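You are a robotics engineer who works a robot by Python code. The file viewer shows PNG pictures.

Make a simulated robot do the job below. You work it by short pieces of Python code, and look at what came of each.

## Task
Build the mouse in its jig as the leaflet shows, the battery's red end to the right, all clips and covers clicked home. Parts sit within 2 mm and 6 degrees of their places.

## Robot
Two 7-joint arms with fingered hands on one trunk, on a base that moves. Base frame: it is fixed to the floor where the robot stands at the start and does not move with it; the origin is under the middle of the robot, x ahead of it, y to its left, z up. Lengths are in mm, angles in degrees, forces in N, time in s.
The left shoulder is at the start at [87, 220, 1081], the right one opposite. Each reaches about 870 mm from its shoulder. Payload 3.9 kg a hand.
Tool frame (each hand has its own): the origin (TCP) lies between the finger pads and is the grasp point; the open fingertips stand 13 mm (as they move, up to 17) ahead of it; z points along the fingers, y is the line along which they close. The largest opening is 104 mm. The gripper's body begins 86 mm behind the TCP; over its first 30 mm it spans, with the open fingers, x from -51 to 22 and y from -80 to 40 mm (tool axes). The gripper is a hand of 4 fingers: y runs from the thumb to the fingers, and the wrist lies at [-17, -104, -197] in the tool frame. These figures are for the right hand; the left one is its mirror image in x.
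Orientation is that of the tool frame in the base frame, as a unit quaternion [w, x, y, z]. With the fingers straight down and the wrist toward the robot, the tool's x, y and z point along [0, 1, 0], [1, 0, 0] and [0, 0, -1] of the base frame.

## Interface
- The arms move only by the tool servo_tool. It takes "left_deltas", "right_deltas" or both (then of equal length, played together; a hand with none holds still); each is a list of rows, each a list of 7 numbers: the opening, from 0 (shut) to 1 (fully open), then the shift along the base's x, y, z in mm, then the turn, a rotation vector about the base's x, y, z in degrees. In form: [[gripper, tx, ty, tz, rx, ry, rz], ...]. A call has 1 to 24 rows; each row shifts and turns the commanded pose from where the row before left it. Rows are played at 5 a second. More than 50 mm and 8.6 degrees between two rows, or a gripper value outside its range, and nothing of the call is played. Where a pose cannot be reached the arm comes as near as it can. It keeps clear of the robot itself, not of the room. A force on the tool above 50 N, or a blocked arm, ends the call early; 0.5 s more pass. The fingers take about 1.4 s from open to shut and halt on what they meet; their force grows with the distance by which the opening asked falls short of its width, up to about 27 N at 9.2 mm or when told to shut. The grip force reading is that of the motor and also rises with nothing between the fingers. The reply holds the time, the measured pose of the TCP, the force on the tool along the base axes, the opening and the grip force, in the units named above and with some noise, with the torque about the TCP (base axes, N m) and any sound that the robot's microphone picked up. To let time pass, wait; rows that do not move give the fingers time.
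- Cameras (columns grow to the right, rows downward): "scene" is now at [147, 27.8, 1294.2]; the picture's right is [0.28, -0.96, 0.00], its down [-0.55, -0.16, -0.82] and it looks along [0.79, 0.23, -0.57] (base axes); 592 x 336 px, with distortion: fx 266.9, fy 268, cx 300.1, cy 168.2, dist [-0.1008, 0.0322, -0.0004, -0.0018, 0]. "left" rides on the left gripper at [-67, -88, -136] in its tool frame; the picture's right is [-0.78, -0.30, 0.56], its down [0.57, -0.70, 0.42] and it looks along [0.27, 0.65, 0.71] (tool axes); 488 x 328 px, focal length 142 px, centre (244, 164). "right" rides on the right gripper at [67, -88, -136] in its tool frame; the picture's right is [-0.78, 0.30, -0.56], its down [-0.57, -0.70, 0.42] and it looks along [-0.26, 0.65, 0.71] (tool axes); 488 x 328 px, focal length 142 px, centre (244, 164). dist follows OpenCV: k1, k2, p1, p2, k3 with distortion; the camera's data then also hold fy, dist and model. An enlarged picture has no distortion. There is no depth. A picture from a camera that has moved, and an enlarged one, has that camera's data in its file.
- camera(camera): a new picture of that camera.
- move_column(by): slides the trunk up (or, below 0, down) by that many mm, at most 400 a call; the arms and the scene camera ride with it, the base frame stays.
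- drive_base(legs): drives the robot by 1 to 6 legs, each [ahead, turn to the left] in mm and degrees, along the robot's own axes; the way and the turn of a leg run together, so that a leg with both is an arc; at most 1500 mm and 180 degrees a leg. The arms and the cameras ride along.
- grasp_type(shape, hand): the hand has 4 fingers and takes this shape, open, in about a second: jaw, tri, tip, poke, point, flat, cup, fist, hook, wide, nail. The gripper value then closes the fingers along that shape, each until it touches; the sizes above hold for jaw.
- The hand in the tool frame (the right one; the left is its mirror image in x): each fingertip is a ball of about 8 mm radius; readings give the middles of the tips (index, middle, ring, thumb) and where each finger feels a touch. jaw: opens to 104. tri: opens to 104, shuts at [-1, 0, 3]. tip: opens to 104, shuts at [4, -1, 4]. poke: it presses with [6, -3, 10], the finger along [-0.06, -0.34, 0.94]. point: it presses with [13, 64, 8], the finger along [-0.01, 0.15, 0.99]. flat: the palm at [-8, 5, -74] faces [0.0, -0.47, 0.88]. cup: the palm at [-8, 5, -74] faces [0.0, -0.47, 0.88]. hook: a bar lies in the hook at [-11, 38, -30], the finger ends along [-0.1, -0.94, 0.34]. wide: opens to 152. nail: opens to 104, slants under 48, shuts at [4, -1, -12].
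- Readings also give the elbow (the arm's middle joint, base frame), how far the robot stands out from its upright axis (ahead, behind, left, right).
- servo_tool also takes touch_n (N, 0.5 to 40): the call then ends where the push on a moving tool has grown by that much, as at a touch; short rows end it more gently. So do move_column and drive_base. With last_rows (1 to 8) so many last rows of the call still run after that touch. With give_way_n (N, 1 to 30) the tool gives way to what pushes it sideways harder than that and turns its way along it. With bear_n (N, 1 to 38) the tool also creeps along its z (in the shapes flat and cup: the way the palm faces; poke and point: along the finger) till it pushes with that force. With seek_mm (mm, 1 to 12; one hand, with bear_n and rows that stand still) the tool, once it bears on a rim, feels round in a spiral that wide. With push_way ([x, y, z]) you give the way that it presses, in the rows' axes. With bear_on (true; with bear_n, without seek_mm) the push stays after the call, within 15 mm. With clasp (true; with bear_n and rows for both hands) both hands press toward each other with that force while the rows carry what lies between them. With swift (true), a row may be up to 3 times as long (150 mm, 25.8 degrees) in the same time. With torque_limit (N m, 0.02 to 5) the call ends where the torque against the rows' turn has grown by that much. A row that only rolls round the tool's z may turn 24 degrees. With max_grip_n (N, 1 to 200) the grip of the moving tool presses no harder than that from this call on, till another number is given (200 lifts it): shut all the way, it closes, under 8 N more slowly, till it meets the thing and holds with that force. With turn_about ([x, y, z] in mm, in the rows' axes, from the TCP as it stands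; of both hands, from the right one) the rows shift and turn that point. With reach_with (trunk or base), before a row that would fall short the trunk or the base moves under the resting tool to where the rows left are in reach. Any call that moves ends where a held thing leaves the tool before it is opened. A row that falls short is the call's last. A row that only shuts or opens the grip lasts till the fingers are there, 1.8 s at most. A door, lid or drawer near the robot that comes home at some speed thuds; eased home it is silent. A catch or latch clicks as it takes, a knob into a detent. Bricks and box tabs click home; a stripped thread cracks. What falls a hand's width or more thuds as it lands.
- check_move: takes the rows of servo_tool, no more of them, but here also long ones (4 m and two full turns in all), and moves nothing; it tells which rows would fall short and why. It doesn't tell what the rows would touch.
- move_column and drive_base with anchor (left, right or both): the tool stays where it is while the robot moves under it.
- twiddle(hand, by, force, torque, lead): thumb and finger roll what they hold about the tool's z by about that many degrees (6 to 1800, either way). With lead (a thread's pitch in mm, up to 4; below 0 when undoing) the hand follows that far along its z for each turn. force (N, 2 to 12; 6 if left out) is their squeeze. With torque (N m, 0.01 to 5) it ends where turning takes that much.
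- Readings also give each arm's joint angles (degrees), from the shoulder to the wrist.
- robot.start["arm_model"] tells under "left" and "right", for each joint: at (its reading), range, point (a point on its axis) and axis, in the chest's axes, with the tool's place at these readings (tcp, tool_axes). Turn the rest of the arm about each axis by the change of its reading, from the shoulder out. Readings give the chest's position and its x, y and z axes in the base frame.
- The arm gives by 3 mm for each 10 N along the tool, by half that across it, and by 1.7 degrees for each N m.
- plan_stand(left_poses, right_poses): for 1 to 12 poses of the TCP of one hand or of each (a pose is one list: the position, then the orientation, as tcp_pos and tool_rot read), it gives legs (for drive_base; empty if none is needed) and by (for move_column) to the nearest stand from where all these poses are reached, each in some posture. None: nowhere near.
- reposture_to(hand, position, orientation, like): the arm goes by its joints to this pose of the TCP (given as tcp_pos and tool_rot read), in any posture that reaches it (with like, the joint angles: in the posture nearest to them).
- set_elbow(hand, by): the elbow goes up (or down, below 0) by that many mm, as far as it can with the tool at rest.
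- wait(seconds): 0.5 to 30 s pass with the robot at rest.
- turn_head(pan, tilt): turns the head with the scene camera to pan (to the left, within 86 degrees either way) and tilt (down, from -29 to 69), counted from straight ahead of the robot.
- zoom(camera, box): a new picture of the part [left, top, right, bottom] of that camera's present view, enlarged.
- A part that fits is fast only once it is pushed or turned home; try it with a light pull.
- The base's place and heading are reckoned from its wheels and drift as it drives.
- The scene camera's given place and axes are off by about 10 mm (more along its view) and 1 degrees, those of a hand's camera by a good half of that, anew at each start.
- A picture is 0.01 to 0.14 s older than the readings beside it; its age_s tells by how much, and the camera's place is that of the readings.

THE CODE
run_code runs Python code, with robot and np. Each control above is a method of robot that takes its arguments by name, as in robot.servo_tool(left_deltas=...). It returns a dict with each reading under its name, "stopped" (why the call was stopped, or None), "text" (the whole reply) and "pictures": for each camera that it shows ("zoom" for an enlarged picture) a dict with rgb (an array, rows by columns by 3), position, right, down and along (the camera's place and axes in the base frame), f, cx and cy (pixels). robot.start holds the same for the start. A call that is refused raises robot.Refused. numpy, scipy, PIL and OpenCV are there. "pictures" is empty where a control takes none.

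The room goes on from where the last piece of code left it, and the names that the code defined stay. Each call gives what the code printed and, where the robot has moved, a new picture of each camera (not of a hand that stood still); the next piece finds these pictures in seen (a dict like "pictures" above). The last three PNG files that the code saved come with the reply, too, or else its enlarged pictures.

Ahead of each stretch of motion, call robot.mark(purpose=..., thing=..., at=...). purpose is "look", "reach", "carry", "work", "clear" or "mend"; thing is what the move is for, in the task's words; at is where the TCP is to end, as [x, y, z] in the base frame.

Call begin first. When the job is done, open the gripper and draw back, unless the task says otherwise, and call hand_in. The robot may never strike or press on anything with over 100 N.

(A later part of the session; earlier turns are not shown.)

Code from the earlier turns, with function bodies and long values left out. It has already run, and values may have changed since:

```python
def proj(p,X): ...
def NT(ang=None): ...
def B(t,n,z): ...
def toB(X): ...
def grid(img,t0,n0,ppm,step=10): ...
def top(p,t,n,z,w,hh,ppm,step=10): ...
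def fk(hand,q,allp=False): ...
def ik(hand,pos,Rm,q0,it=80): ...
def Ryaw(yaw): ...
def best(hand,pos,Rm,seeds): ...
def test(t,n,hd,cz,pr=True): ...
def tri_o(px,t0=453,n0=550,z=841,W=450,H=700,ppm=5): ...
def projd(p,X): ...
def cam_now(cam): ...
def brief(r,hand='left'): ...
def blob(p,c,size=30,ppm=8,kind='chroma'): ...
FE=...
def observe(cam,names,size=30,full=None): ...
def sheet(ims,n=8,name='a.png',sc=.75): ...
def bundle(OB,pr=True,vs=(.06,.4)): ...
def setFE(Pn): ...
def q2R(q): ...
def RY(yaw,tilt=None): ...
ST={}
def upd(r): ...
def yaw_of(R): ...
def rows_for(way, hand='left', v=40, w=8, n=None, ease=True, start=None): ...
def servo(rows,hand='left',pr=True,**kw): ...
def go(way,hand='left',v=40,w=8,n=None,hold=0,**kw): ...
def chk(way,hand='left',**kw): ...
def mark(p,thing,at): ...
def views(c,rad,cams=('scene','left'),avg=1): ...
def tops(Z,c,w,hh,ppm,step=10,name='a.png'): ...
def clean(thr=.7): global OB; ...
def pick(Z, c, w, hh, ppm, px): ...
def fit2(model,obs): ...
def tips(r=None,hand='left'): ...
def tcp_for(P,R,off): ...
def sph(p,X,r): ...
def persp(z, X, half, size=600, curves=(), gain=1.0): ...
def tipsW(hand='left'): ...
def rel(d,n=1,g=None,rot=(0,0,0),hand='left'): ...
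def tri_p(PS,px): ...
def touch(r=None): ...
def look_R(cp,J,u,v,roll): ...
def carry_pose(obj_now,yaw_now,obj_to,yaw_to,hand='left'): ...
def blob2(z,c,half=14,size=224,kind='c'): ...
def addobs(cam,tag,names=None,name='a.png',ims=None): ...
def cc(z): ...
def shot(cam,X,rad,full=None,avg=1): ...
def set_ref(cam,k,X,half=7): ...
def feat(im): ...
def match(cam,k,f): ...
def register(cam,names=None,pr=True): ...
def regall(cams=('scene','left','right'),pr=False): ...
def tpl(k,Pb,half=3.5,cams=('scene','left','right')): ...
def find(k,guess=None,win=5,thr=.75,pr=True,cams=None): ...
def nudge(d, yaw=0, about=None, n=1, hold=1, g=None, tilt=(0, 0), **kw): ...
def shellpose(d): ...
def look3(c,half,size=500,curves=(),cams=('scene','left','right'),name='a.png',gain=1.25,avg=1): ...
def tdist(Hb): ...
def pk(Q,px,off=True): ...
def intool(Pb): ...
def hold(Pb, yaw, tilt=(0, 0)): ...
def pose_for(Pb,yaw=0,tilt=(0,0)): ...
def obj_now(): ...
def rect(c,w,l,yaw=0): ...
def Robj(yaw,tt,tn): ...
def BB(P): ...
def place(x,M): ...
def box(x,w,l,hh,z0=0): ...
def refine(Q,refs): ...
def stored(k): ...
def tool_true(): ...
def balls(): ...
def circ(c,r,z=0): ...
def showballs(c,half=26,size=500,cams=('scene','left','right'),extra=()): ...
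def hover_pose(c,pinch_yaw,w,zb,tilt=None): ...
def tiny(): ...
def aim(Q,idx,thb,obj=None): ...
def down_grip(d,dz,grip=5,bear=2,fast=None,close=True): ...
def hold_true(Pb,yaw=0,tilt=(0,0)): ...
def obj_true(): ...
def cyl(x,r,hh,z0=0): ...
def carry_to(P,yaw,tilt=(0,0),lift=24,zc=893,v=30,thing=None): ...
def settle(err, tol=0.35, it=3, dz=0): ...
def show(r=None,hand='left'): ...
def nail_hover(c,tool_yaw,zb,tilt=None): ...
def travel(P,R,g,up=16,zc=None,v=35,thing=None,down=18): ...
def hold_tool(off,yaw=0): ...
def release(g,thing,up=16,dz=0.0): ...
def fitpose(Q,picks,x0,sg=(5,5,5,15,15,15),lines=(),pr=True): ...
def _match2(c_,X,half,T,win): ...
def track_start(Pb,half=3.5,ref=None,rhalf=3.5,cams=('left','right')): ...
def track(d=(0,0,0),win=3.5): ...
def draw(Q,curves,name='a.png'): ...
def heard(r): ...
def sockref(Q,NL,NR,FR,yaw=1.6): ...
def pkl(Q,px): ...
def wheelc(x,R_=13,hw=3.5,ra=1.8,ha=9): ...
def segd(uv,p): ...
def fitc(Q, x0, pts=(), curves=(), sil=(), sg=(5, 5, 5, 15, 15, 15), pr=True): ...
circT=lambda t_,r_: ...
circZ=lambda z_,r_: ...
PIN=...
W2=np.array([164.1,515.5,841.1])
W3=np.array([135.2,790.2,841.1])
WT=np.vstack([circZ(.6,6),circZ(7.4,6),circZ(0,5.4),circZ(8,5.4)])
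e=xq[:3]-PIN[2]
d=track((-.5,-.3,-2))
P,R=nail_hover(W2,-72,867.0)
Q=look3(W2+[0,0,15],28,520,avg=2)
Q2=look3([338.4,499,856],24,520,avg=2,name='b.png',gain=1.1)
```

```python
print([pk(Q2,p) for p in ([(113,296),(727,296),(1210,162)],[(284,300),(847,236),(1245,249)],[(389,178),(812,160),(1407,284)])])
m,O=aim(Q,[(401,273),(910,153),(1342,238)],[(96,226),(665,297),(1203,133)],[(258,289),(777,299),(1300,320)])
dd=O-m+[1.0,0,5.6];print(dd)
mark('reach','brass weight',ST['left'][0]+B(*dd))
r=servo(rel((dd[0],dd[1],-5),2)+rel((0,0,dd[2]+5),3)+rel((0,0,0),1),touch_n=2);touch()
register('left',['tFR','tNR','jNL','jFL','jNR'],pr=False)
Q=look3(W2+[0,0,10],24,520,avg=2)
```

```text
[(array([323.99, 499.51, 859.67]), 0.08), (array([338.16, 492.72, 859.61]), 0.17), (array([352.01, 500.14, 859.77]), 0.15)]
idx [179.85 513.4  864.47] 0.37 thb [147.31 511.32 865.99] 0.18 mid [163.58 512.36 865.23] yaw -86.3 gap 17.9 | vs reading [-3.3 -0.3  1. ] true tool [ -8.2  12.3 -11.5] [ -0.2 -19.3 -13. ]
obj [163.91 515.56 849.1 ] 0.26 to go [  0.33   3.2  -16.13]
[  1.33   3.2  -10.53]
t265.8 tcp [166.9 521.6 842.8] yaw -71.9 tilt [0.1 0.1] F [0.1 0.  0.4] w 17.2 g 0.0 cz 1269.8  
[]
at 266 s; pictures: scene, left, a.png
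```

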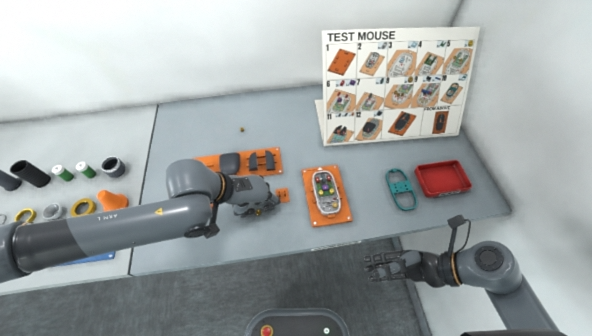

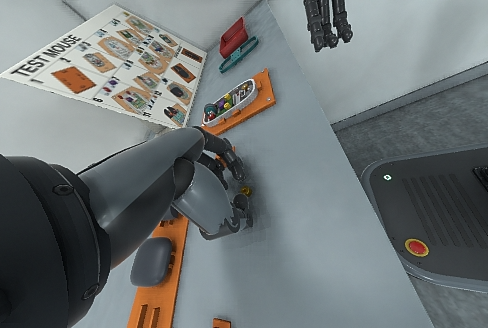

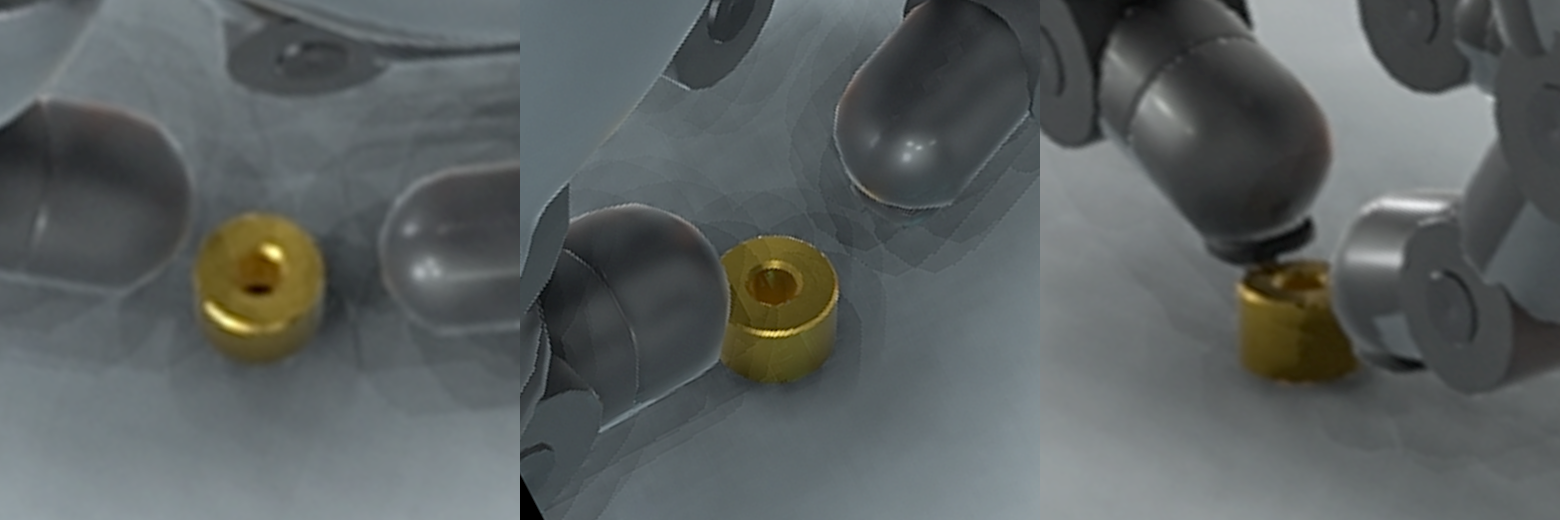

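```python
PIN=np.array([[323.99,499.51,859.67],[338.16,492.72,859.61],[352.01,500.14,859.77]])
m,O=aim(Q,[(456,250),(911,134),(1410,274)],[(104,200),(635,299),(1244,150)],[(260,269),(773,283),(1300,283)])
dd=O-m+[1.0,0,5.6];print(dd)
r=servo(rel(dd,1)+rel((0,0,0),1,g=0.0)+rel((0,0,0),1,g=0.0),max_grip_n=5);tips();touch()
Q=look3(W2+[0,0,10],24,400,avg=1,name='b.png')
ok=3<ST['r']['left_width']<7
if ok:
    hold_tool((-3.0,-2.5,0.2),0)
    r=carry_to(PIN[1]+[1,0,8],0,lift=21,zc=880,thing='brass weight');tips()
    regall()
    Q=look3(PIN[1]+[0,0,8],16,640,avg=3,gain=1.3)
```

```text
idx [181.61 518.27 855.26] 0.4 thb [149.07 516.14 856.49] 0.44 mid [165.34 517.2  855.88] yaw -86.3 gap 17.9 | vs reading [-2.4 -0.1  1.1] true tool [ -6.3  13.4 -12.9] [  1.8 -18.2 -14.2]
obj [163.65 515.72 848.38] 0.39 to go [-1.69 -1.48 -7.5 ]
[-0.69  -1.485 -1.895]
t267.3 tcp [166.7 520.3 841.1] yaw -71.9 tilt [0.1 0.1] F [-0.8 -0.8  0.9] w 5.3 g 4.8 cz 1269.8  
tool idx [ -8.6   9.  -11.3] thb [  0.8 -13.1 -12.3] | idx [177.9 514.9 852.4] thb [154.  516.9 853.4] mid [165.98 515.91 852.89] pinch yaw -95.0
['left_mean force: [0.27, -0.11, 0.7]', 'left_touch: [[-3.4, 4.2, -5.3], -, -, [-0.9, -7.0, -4.8]]']
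['left_touch: [[-1.9, 3.8, -5.5], -, -, [-0.9, -7.4, -5.5]]']
t270.5 tcp [339.2 497.  869.9] yaw -72.3 tilt [-0.  -0.2] F [ 0.5 -0.3  0. ] w 4.6 g 4.8 cz 1270.1  
['left_touch: [[-3.4, 4.1, -5.0], -, -, [-2.8, -7.6, -4.6]]']
tool idx [ -8.1   8.8 -10.8] thb [  0.  -12.3 -12.6] | idx [350.1 492.  880.7] thb [327.5 493.3 882.5] mid [338.79 492.64 881.62] pinch yaw -93.3
at 270 s; pictures: scene, left, b.png, a.png
```

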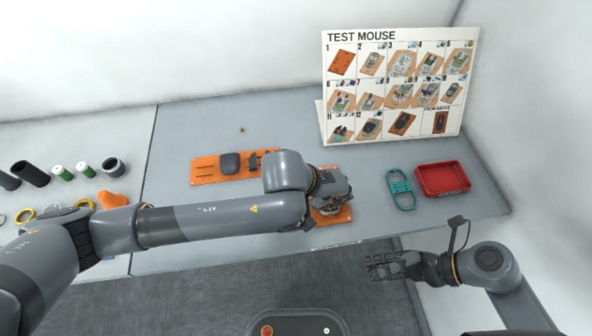

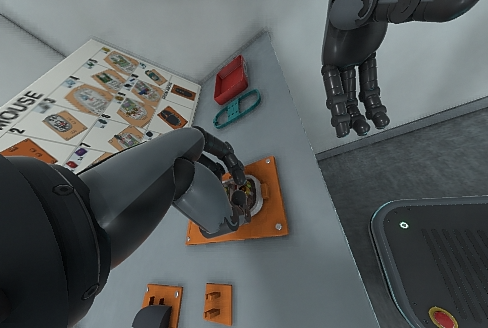

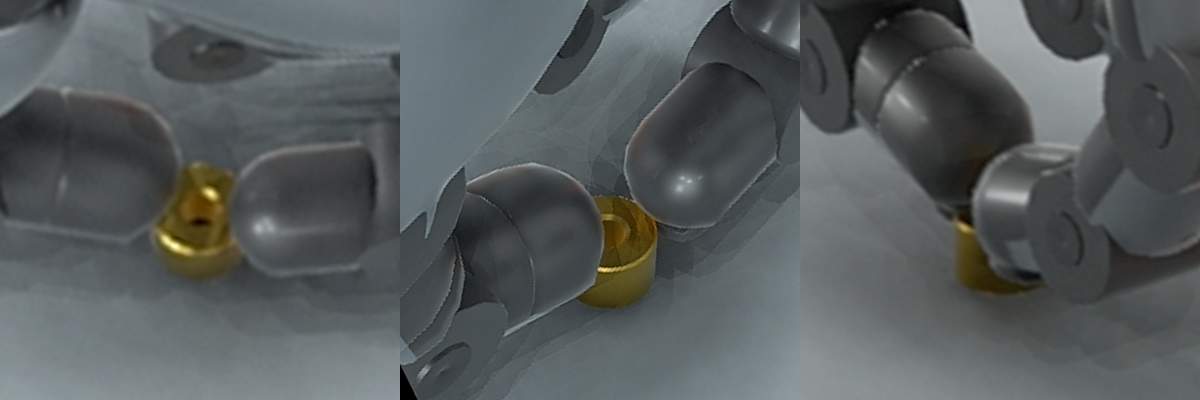

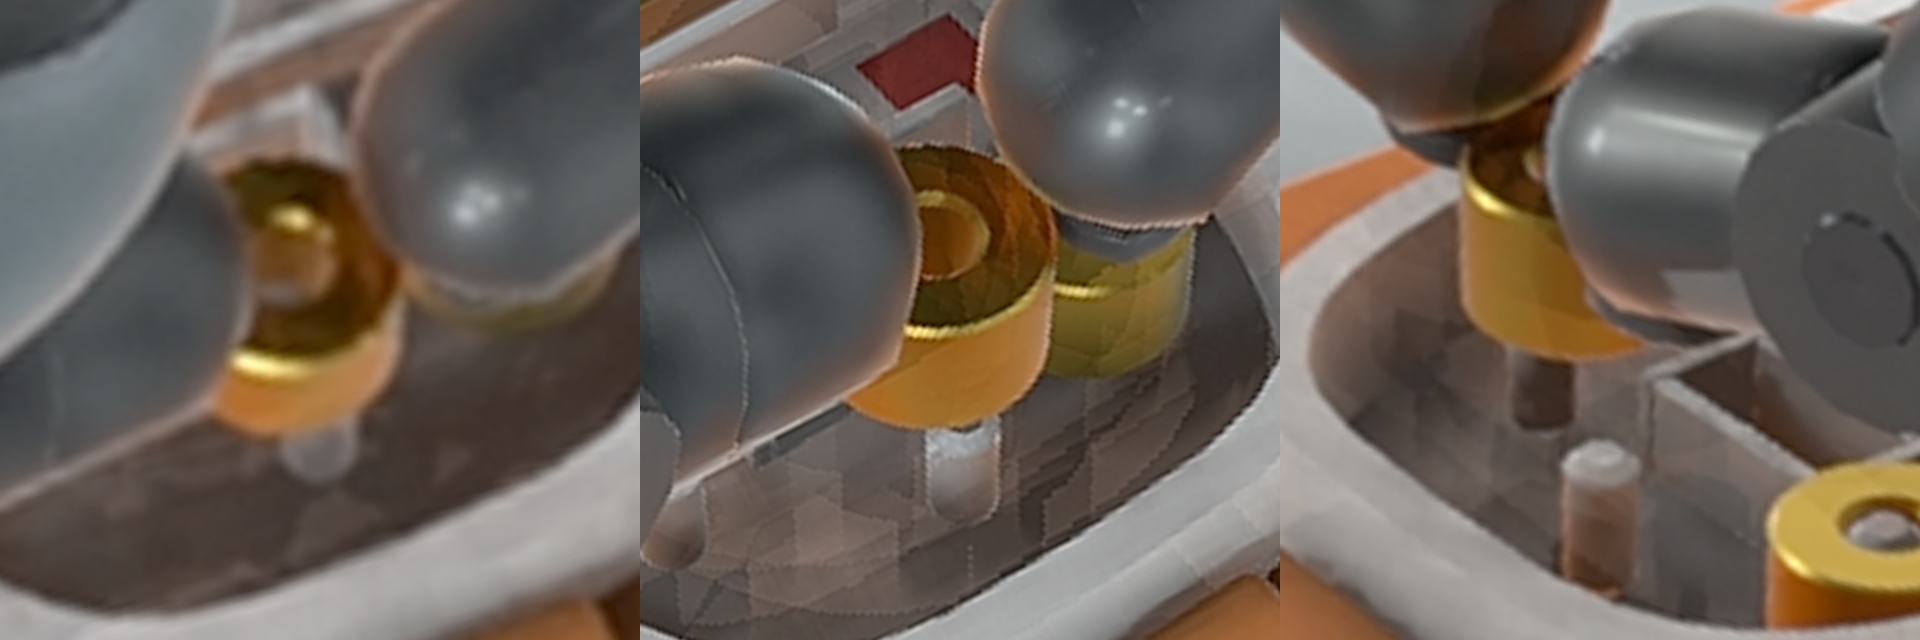

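```python
for i,q in enumerate(Q): print(i,[(proj(q,B(*P))+[i*640,0]).round().tolist() for P in (PIN[1],PIN[1]-[0,0,7.3])])
refine(Q,[(PIN[1],[None,None,(1601,451)]),(PIN[1]-[0,0,7.3],[(320,450),(963,494),None])])
xq=fitc(Q,list(PIN[1]+[0,0,9])+[0,0,0],pts=[((0,0,8),[(287,254),(940,234),None])],
 curves=[(circZ(7.7,5.7),[(245,366),(320,362),(385,305),(920,332),(990,320),(1040,268),(1475,192),(1525,218)])],
 sil=[(WT,[(218,412),(290,438),(360,412),(403,310),(300,157),(852,403),(935,429),(1010,405),(1052,300),(950,145),(1461,245),(1468,318),(1510,347),(1570,359),(1645,346)])],sg=(5,5,5,.01,15,15))
e=xq[:3]-PIN[1];print(e)
track_start(xq[:3]+[0,0,6],half=4,cams=('scene','left','right'))
mark('carry','brass weight',ST['left'][0]+B(-e[0],-e[1],-e[2]-4))
dd=np.array([-e[0],-e[1],2.0-e[2]])
r=nudge(dd,n=2)
d=track(dd);print(d,e+d)
Q=look3(PIN[1]+[0,0,5],16,520,avg=2,gain=1.3)
```

```text
0 [[320.0, 388.0], [320.0, 448.0]]
1 [[960.0, 415.0], [960.0, 496.0]]
2 [[1600.0, 455.0], [1600.0, 575.0]]
view 0 [[0.0, 0.1]]
view 1 [[0.16, -0.1]]
view 2 [[0.05, -0.21]]
pose [336.41 492.93 867.4    0.    -0.18  -0.64] sd [0.12 0.09 0.09 0.01 0.69 0.97] res [-0.1, 0.5, -0.5, -0.0, 0.0, -0.2, -0.3, 0.1, 0.1, -0.0, 0.0, -0.0, 0.3, -0.0, 0.1, 0.2, -0.2, -0.1, -0.2, -0.2, 0.1, -0.1, -0.1, -0.2, -0.1, -0.0, 0.1]
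[-1.74899706  0.2133244   7.79470419]
t271.3 tcp [340.9 497.3 862.4] yaw -72.3 tilt [-0.  -0.2] F [-0.6 -0.4  0.9] w 4.6 g 5.0 cz 1270.1  
   asked [ 1.75 -0.21 -5.79] read [ 1.68  0.3  -7.5 ]
   track [0.98, 0.98, 0.99] e 0.09 [ 1.82017855  1.03692923 -7.20306466] [0.07118149 1.25025363 0.59163953]
at 271 s; pictures: scene, left, a.png
```

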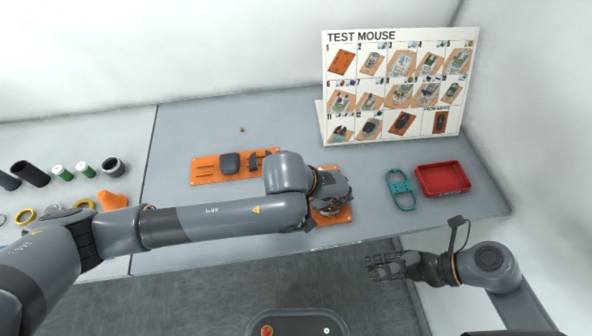

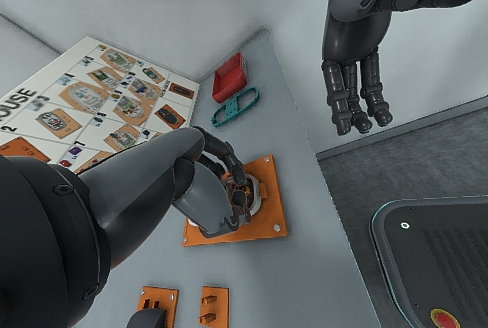

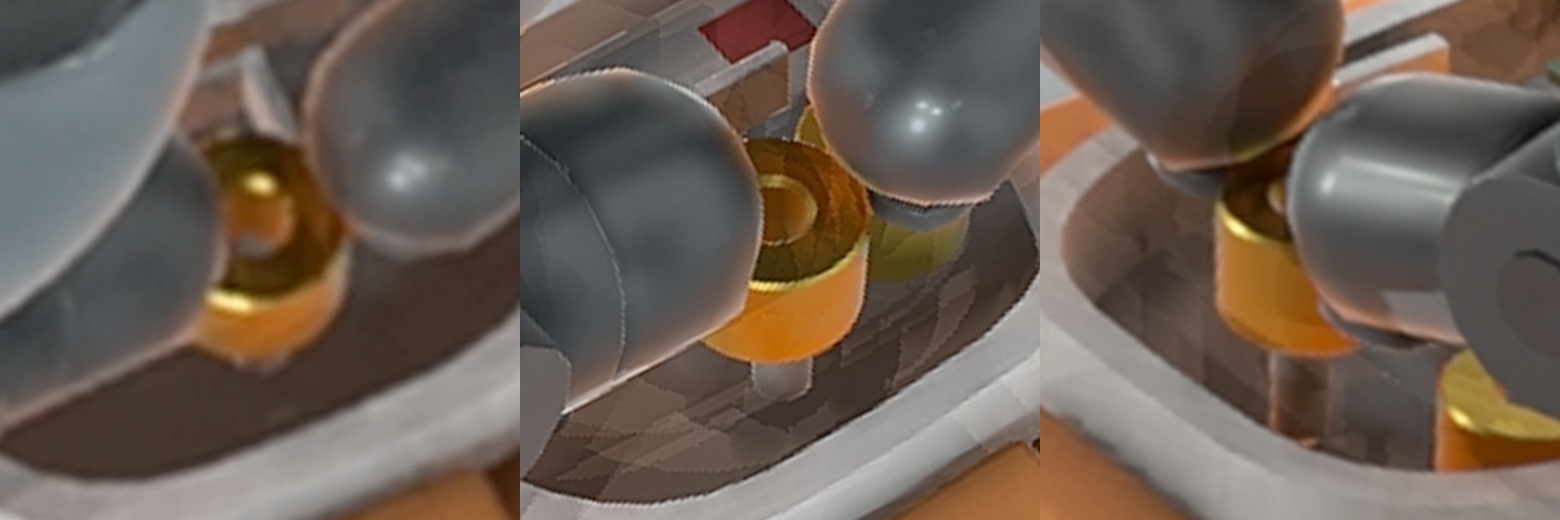

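```python
r=servo(rel((0,-1.1,0),1)+rel((0,0,0),1)+rel((0,0,-4.8),6)+rel((0,0,0),1),touch_n=2);touch()
d=track((0,-1,-4));print(d,e+d)
Q=look3(PIN[1]+[0,0,3],16,520,avg=2,gain=1.3)
```

```text
t273.4 tcp [338.6 496.5 856.3] yaw -72.3 tilt [-0.  -0.2] F [ 0.1 -0.2  0.6] w 4.7 g 4.8 cz 1270.1  
['left_touch: [[-2.5, 2.9, -6.7], -, -, [-1.0, -7.5, -4.4]]']
   track [0.72, 0.7, 0.95] e 0.36 [ -0.48077791  -0.13503749 -11.79832508] [-2.22977497  0.07828692 -4.00362088]
at 273 s; pictures: scene, left, a.png
```

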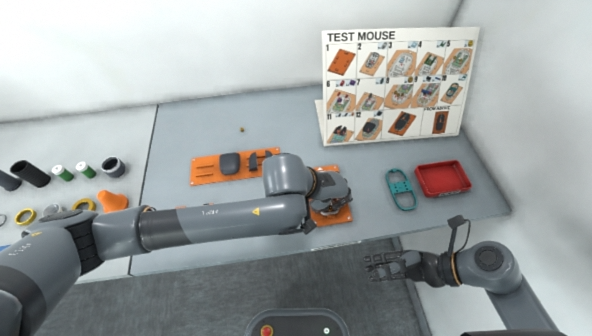

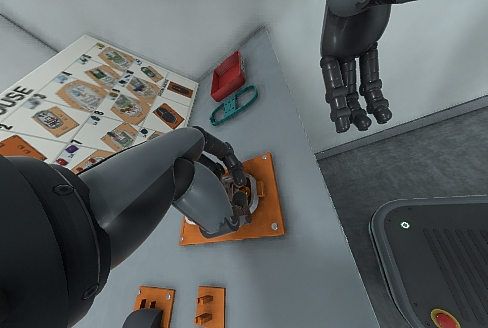

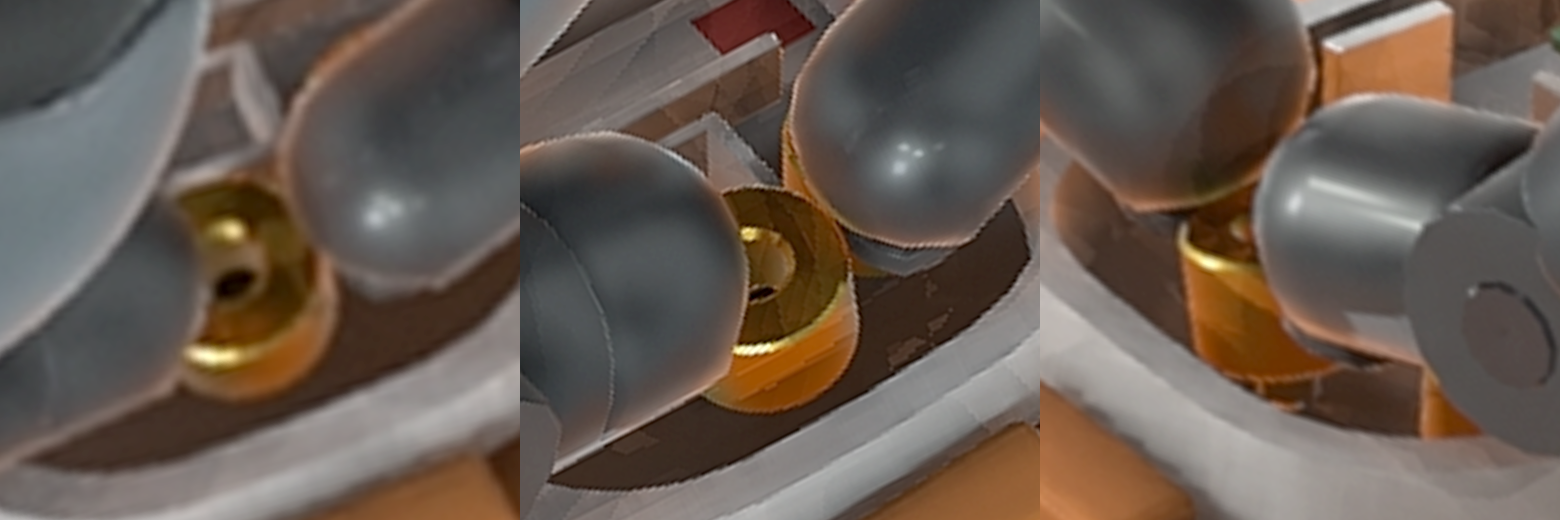

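```python
r=servo(rel((1.6,0,0),1)+rel((0,0,0),1));touch()
d=track((1.6,0,0));print(d,e+d)
Q=look3(PIN[1]+[0,0,3],16,520,avg=2,gain=1.3)
```

```text
t274.2 tcp [342.1 496.1 857.7] yaw -72.3 tilt [-0.  -0.2] F [ 0.2 -0.5 -0.6] w 4.6 g 4.6 cz 1270.1  
['left_touch: [[-3.1, 3.2, -5.7], -, -, [-1.0, -7.3, -3.7]]']
   track [0.66, 0.72, 0.96] e 0.37 [  1.42487561  -0.34600259 -11.53503445] [-0.32412145 -0.13267819 -3.74033026]
at 274 s; pictures: scene, a.png
```

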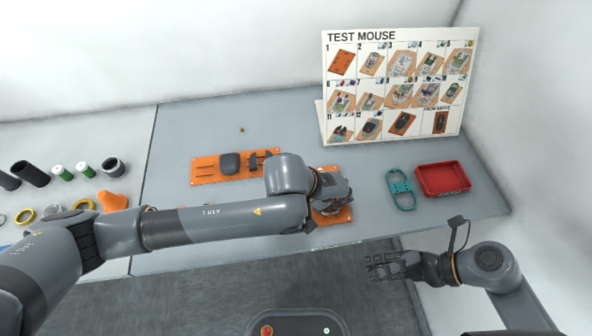

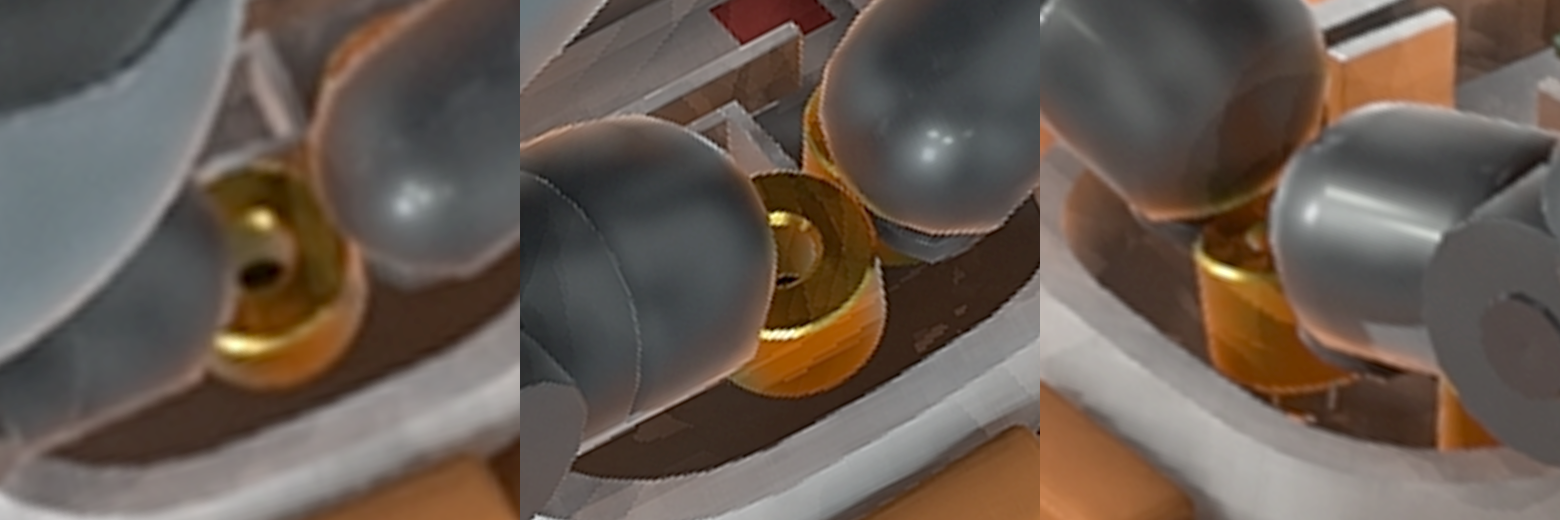

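```python
r=release(.16,'brass weight',dz=.6)
regall()
Q=look3(PIN[1]+[0,0,0],16,520,avg=2,gain=1.3)
Q2=look3(W3+[0,0,5],60,520,avg=1,name='b.png',cams=('scene','right'))
print(FE['w3'],{k:FE[k] for k in FE if k[0]=='t'})
```

```text
t275.7 tcp [342.2 496.2 857.8] yaw -72.3 tilt [-0.  -0.2] F [ 0.3  0.5 -0.1] w 17.7 g 0.0 cz 1270.1  
(np.float64(135.22244354940355), np.float64(790.1968060373862), np.float64(845.1064806182247), 'c') {'tFL': (np.float64(-4.791107182842468), np.float64(702.1063233886129), np.float64(846.0890640071397), 'bolt'), 'tFR': (np.float64(231.0157557862999), np.float64(702.1574125678616), np.float64(846.1091307453811), 'bolt'), 'tNL': (np.float64(-4.7487970851914065), np.float64(626.0927922265374), np.float64(846.12814051537), 'bolt'), 'tNR': (np.float64(231.03900638516532), np.float64(626.0618289811373), np.float64(846.1189578672663), 'bolt')}
at 276 s; pictures: scene, left, a.png, b.png
```

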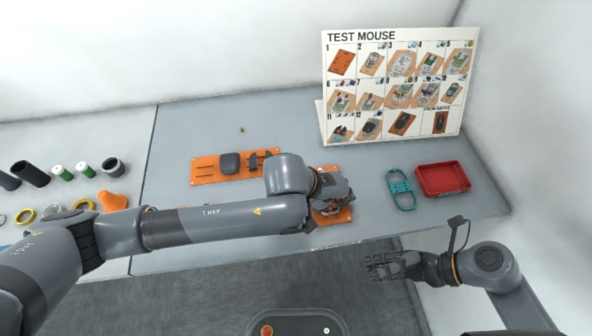

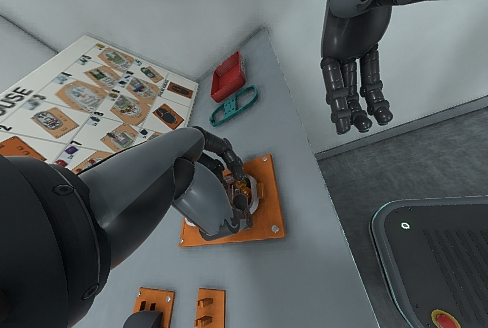

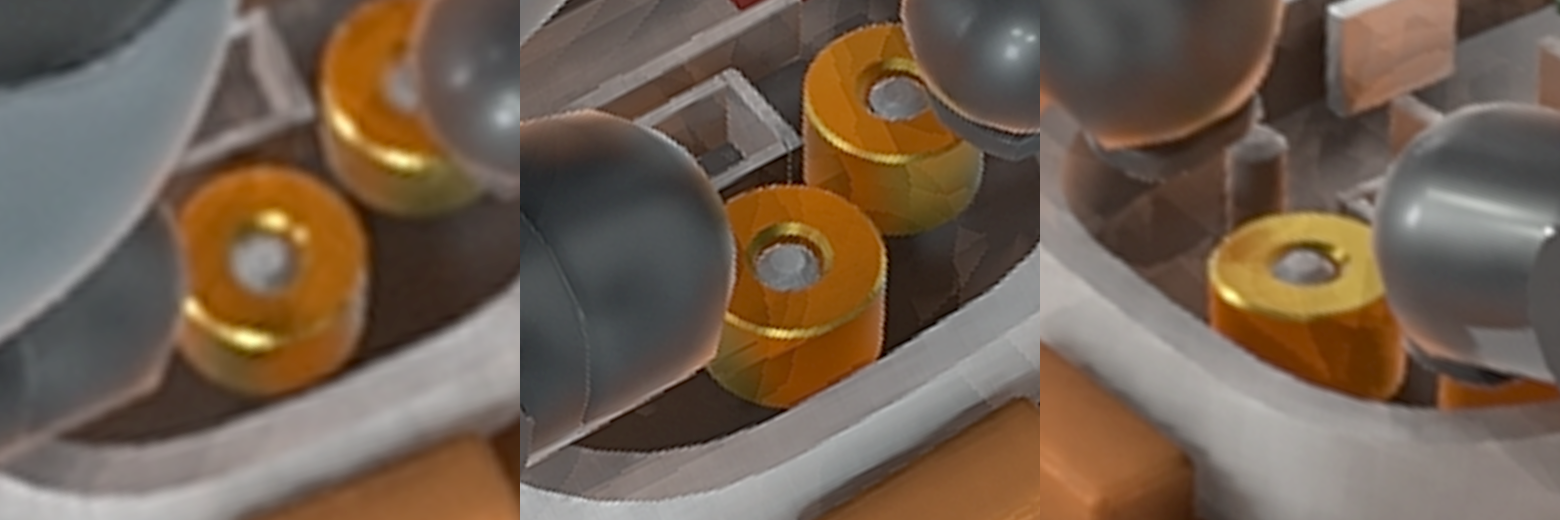

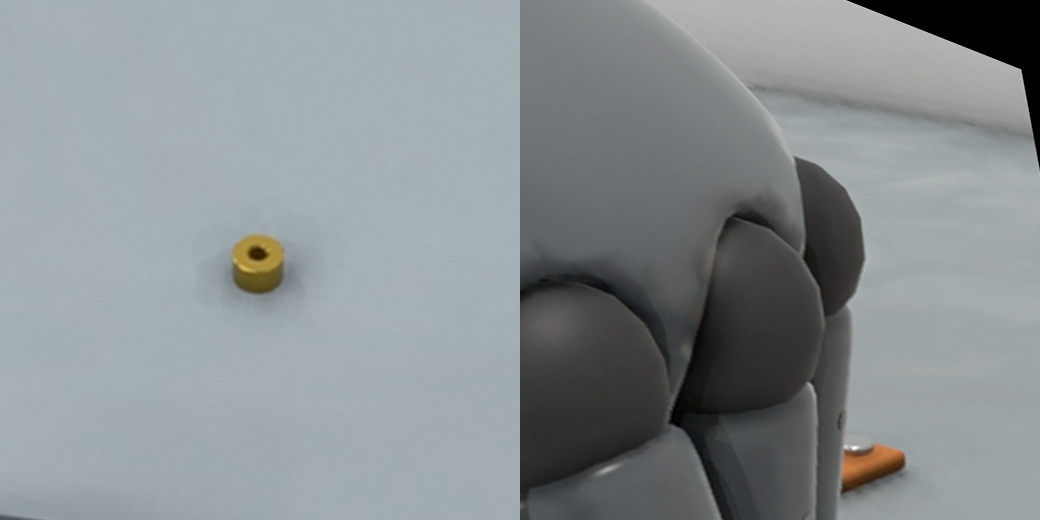

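```python
P,R=nail_hover(W3,-66,868.0)
p0,R0=ST['left']
chk([(p0+[0,0,45],R0,None),(P+[0,0,45],R,None),(P,R,None)])
r=travel(P,R,.16,up=22,thing='brass weight',zc=905);tips();touch()
register('scene',pr=False);register('right',pr=False);register('left',['w3','tFR','tNR','tFL','tNL','jFL','jFR'])
Q=look3(W3+[0,0,15],28,520,avg=2)
```

```text
16 every row is in reach
left fingertips at the last pose, as now bent (base frame): [[709.0, 387.0, 868.0], [701.0, 413.0, 903.0], [706.0, 431.0, 911.0], [684.0, 409.0, 868.0]]
t279.0 tcp [135.5 793.5 854.9] yaw -66.0 tilt [-0.1  0.1] F [ 1.1  0.2 -1.4] w 17.7 g 0.1 cz 1269.8  
tool idx [ -8.9  14.2 -12.7] thb [  0.4 -16.1 -13.5] | idx [152.1 791.2 867.6] thb [120.7 787.3 868.4] mid [136.42 789.24 867.99] pinch yaw -83.0
[]
left ['w3', 'tFR', 'tNR', 'jFL'] max res 0.17 d [-0.08 -0.01  0.17 -0.3  -0.31 -0.13]
at 279 s; pictures: scene, left, a.png
```

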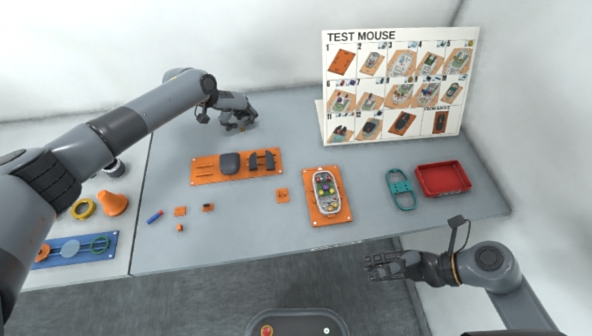

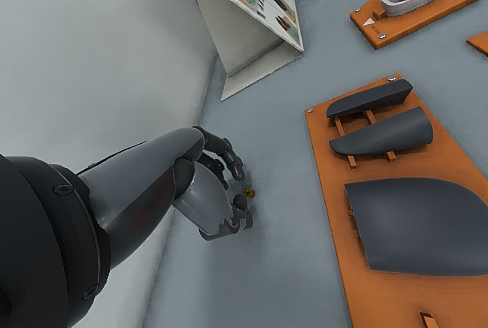

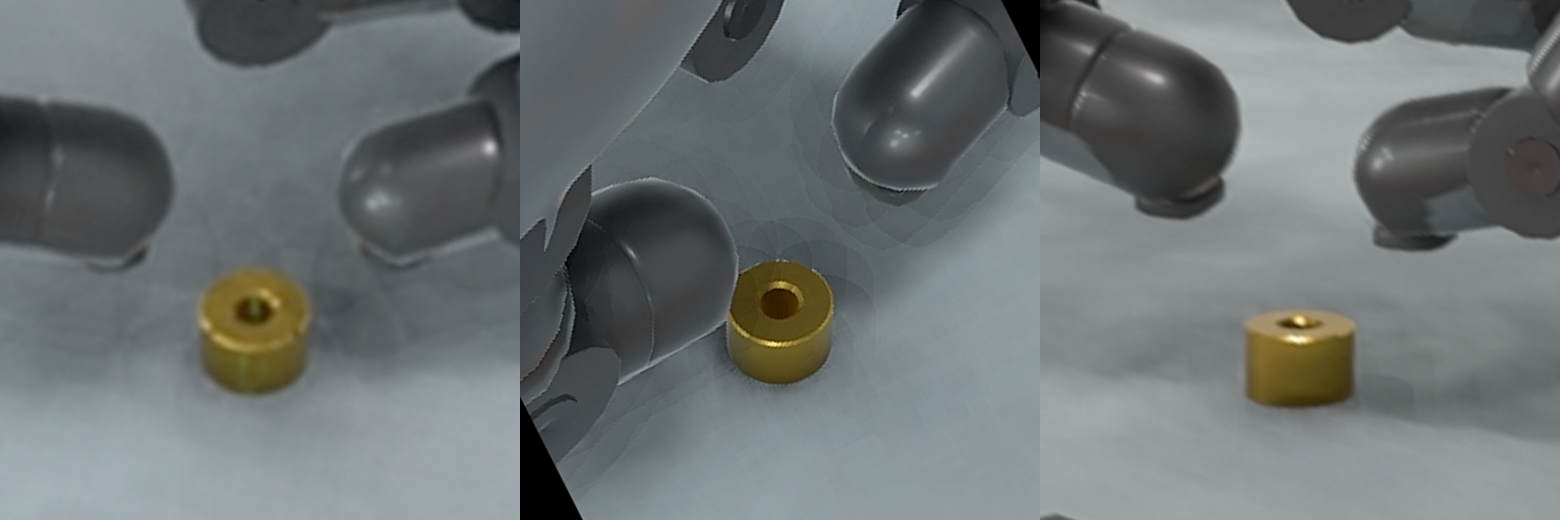

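```python
SV={}
for k,c,rad in (('cover',(98,662,862),48),('bL',(162,665,858),38),('bR',(208,662,858),38)):
    for c_ in('scene','left','right'):
        try: SV[k,c_,'back']=shot(c_,B(*c),rad,avg=3)
        except Exception as ex: print(k,c_,ex)
for k,c,rad in (('bat',(-92,540,846),34),('dong',(39,547,850),24),('dpi',(-26,503,848),20),('frame',(540,525,845),70),('jig',(338,539,858),70)):
    for c_ in('scene','right'):
        try: SV[k,c_,'back']=shot(c_,B(*c),rad,avg=3)
        except Exception as ex: print(k,c_,ex)
m,O=aim(Q,[(404,187),(899,125),(1420,170)],[(99,183),(657,261),(1167,122)],[(255,308),(781,299),(1299,323)])
dd=O-m+[1.0,0,5.6];print(dd)
mark('reach','brass weight',ST['left'][0]+B(*dd))
r=servo(rel((dd[0],dd[1],-6),2)+rel((0,0,dd[2]+6),3)+rel((0,0,0),1),touch_n=2);touch()
register('left',['tFR','tNR','tFL','tNL','jFL','jFR'],pr=False)
Q=look3(W3+[0,0,10],24,520,avg=2)
```

```text
idx [150.48 791.85 868.08] 0.28 thb [119.03 786.41 869.62] 0.57 mid [134.76 789.13 868.85] yaw -80.2 gap 17.3 | vs reading [-1.7 -0.1  0.9] true tool [ -7.8  12.9 -12.9] [  0.  -18.1 -14.3]
obj [135.06 789.95 849.1 ] 0.44 to go [  0.31   0.82 -19.75]
[  1.305   0.82  -14.15 ]
t280.4 tcp [137.9 795.3 840.7] yaw -66.0 tilt [0.  0.1] F [-0.4 -0.3  0. ] w 17.7 g 0.1 cz 1269.8  
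[]
at 280 s; pictures: scene, left, a.png
```

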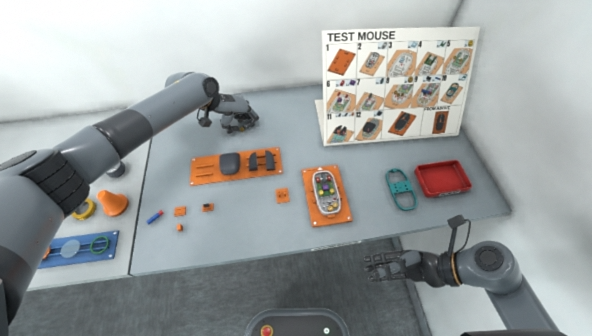

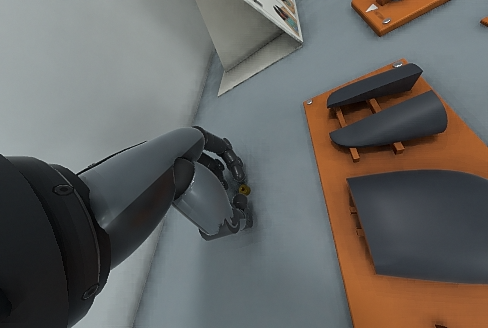

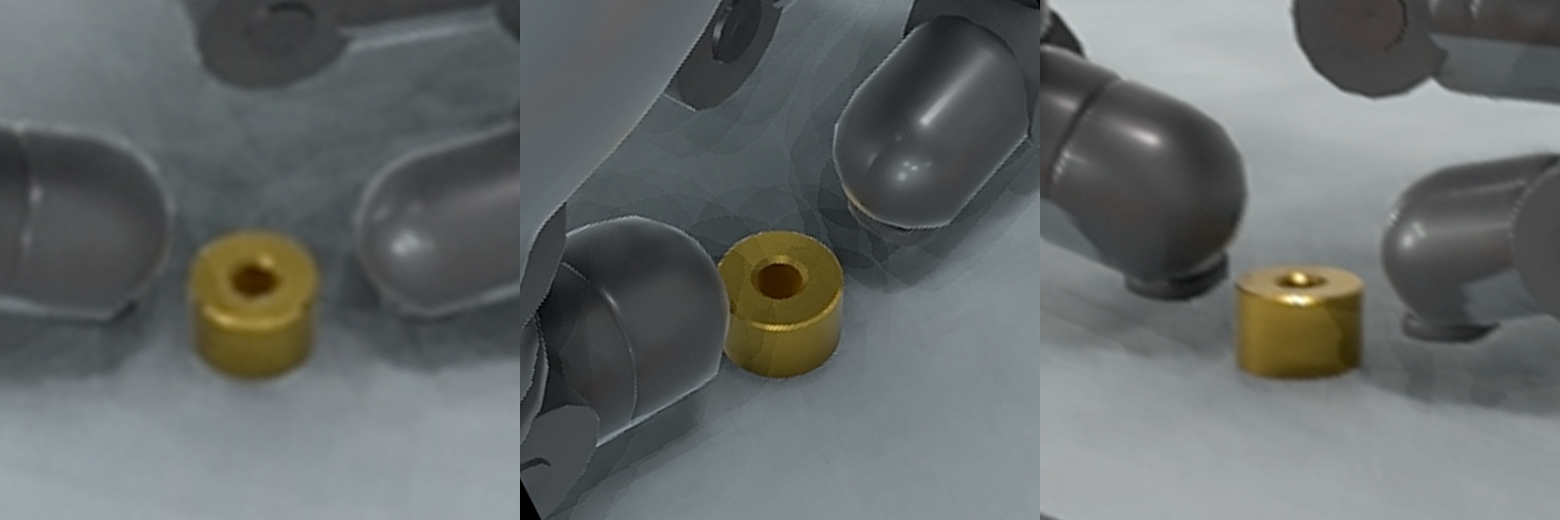

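```python
m,O=aim(Q,[(431,232),(909,152),(1458,250)],[(86,220),(634,312),(1161,190)],[(254,277),(778,277),(1299,281)])
dd=O-m+[1.0,0,5.6];print(dd)
rows=(rel(dd,1) if np.linalg.norm(dd)>.7 else [])+rel((0,0,0),1,g=0.0)+rel((0,0,0),1,g=0.0)
r=servo(rows,max_grip_n=5);tips();touch()
Q=look3(W3+[0,0,10],24,400,avg=1,name='b.png')
ok=3<ST['r']['left_width']<7
if ok:
    hold_tool((-3.0,-2.5,0.2),0)
    r=carry_to(PIN[0]+[1.5,0,9],-6,lift=24,zc=899,thing='brass weight');tips()
    regall()
    Q=look3(PIN[0]+[0,0,8],16,640,avg=3,gain=1.3)
```

```text
idx [151.02 793.56 854.11] 0.41 thb [119.37 788.4  855.5 ] 0.18 mid [135.2  790.98 854.8 ] yaw -80.7 gap 17.4 | vs reading [-3.6 -0.   1. ] true tool [ -6.5  12.1 -12.3] [  1.6 -18.9 -13.7]
obj [134.86 790.12 848.96] 0.23 to go [-0.33 -0.86 -5.85]
[ 0.665 -0.86  -0.245]
t282.1 tcp [138.6 796.  842.1] yaw -66.0 tilt [-0.1  0.2] F [0.1 0.6 2.4] w 4.3 g 5.4 cz 1269.9  
tool idx [ -7.7   8.9 -11.5] thb [ -0.1 -12.9 -13.5] | idx [149.9 792.5 853.6] thb [126.8 790.6 855.6] mid [138.35 791.52 854.58] pinch yaw -85.2
['left_mean force: [-0.07, 0.07, 1.22]', 'left_touch: [[-6.2, 3.5, -5.6], -, -, [-1.6, -6.6, -4.7]]']
['left_touch: [[-5.1, 4.2, -5.0], -, -, [-1.5, -6.2, -4.5]]']
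t286.5 tcp [328.  500.4 869.3] yaw -72.1 tilt [0. 0.] F [ 0.8 -0.4 -1.6] w 5.0 g 4.9 cz 1269.6  
['left_touch: [[-3.7, 3.9, -5.1], -, -, [-1.8, -6.9, -4.6]]']
tool idx [ -7.7   8.9 -11.5] thb [  0.8 -11.7 -13.4] | idx [338.9 495.8 880.8] thb [316.6 497.6 882.7] mid [327.76 496.68 881.75] pinch yaw -94.5
at 287 s; pictures: scene, left, b.png, a.png
```

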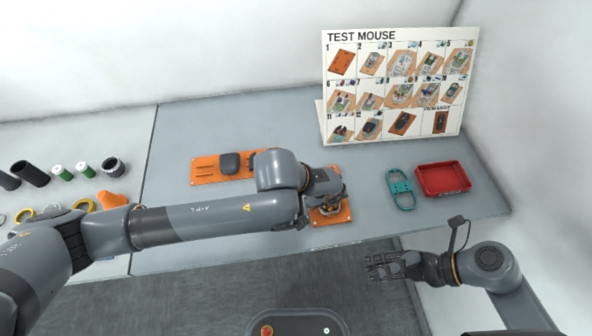

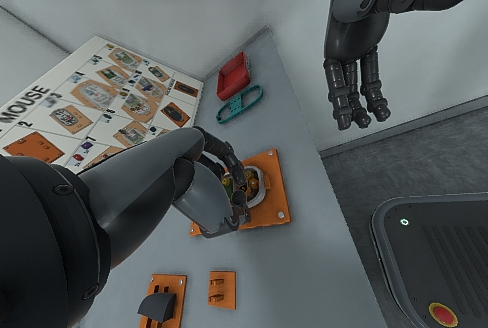

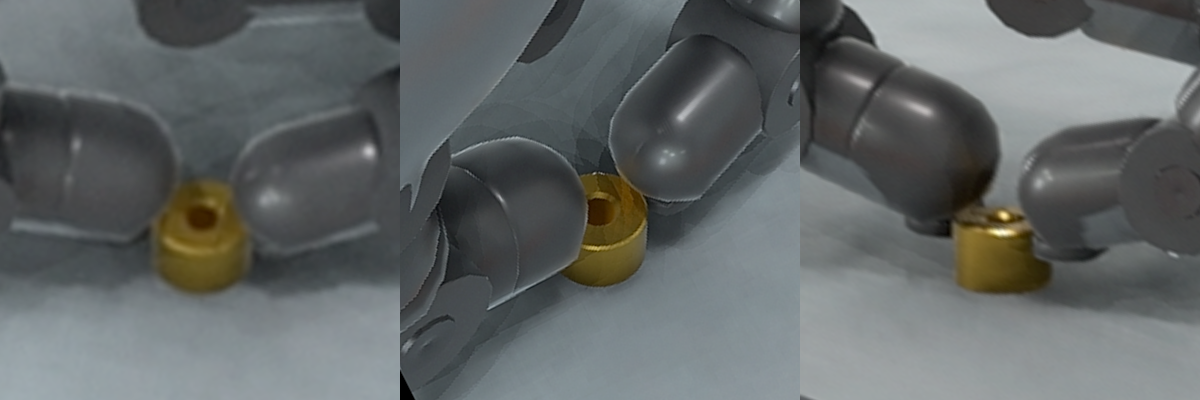

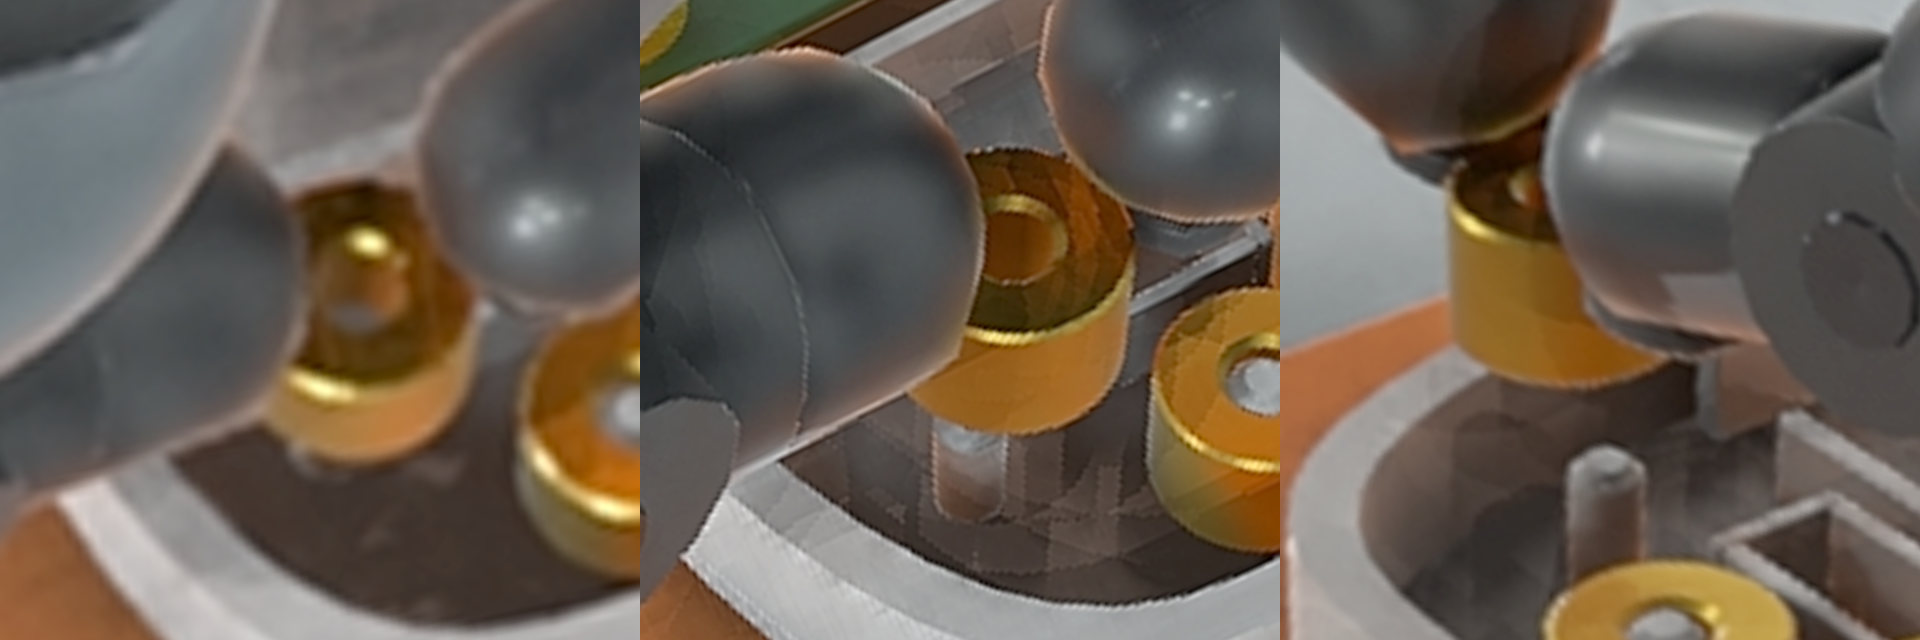

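```python
for i,q in enumerate(Q): print(i,[(proj(q,B(*P))+[i*640,0]).round().tolist() for P in (PIN[0],PIN[0]-[0,0,7.3],PIN[1])])
refine(Q,[(PIN[0],[None,None,(1607,458)]),(PIN[0]-[0,0,7.3],[(325,450),(970,494),None])])
xq=fitc(Q,list(PIN[0]+[0,0,9])+[0,0,0],pts=[((0,0,8),[(362,281),(1018,240),None])],
 curves=[(circZ(7.7,5.7),[(305,385),(380,390),(455,335),(990,337),(1060,330),(1118,275),(1462,215),(1520,246)])],
 sil=[(WT,[(272,425),(360,465),(435,437),(477,330),(370,182),(912,400),(1010,435),(1085,412),(1131,300),(1015,148),(1447,265),(1455,342),(1500,373),(1565,387),(1645,372)])],sg=(5,5,5,.01,15,15))
e=xq[:3]-PIN[0];print(e)
track_start(xq[:3]+[0,0,6],half=4,cams=('scene','left','right'))
mark('carry','brass weight',ST['left'][0]+B(-e[0],-e[1],-e[2]-4))
dd=np.array([-e[0],-e[1],2.2-e[2]])
r=nudge(dd,n=2)
d=track(dd);print(d,e+d)
Q=look3(PIN[0]+[0,0,5],16,520,avg=2,gain=1.3)
```

```text
0 [[320.0, 388.0], [320.0, 448.0], [630.0, 410.0]]
1 [[960.0, 415.0], [960.0, 496.0], [1257.0, 378.0]]
2 [[1600.0, 458.0], [1600.0, 580.0], [1662.0, 622.0]]
view 0 [[0.25, 0.08]]
view 1 [[0.52, -0.12]]
view 2 [[0.36, 0.02]]
pose [324.63 496.87 868.08  -0.    -0.57  -0.36] sd [0.12 0.09 0.09 0.01 0.71 1.01] res [-0.4, 0.4, -0.4, -0.1, -0.0, -0.1, -0.2, 0.1, 0.1, -0.2, 0.0, 0.1, 0.2, -0.1, -0.1, -0.0, -0.2, -0.3, -0.2, -0.0, 0.1, -0.2, -0.2, -0.1, 0.0, -0.0, 0.1]
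[ 0.63682102 -2.64043991  8.41412964]
t287.4 tcp [327.  504.8 862.5] yaw -72.1 tilt [0. 0.] F [-0.2  0.1  0.3] w 4.5 g 5.1 cz 1269.6  
   asked [-0.64  2.64 -6.21] read [-0.99  4.45 -6.8 ]
   track [0.97, 0.94, 0.96] e 0.42 [-1.72031337  2.60462475 -6.38222235] [-1.08349235 -0.03581516  2.03190729]
at 287 s; pictures: scene, left, a.png
```

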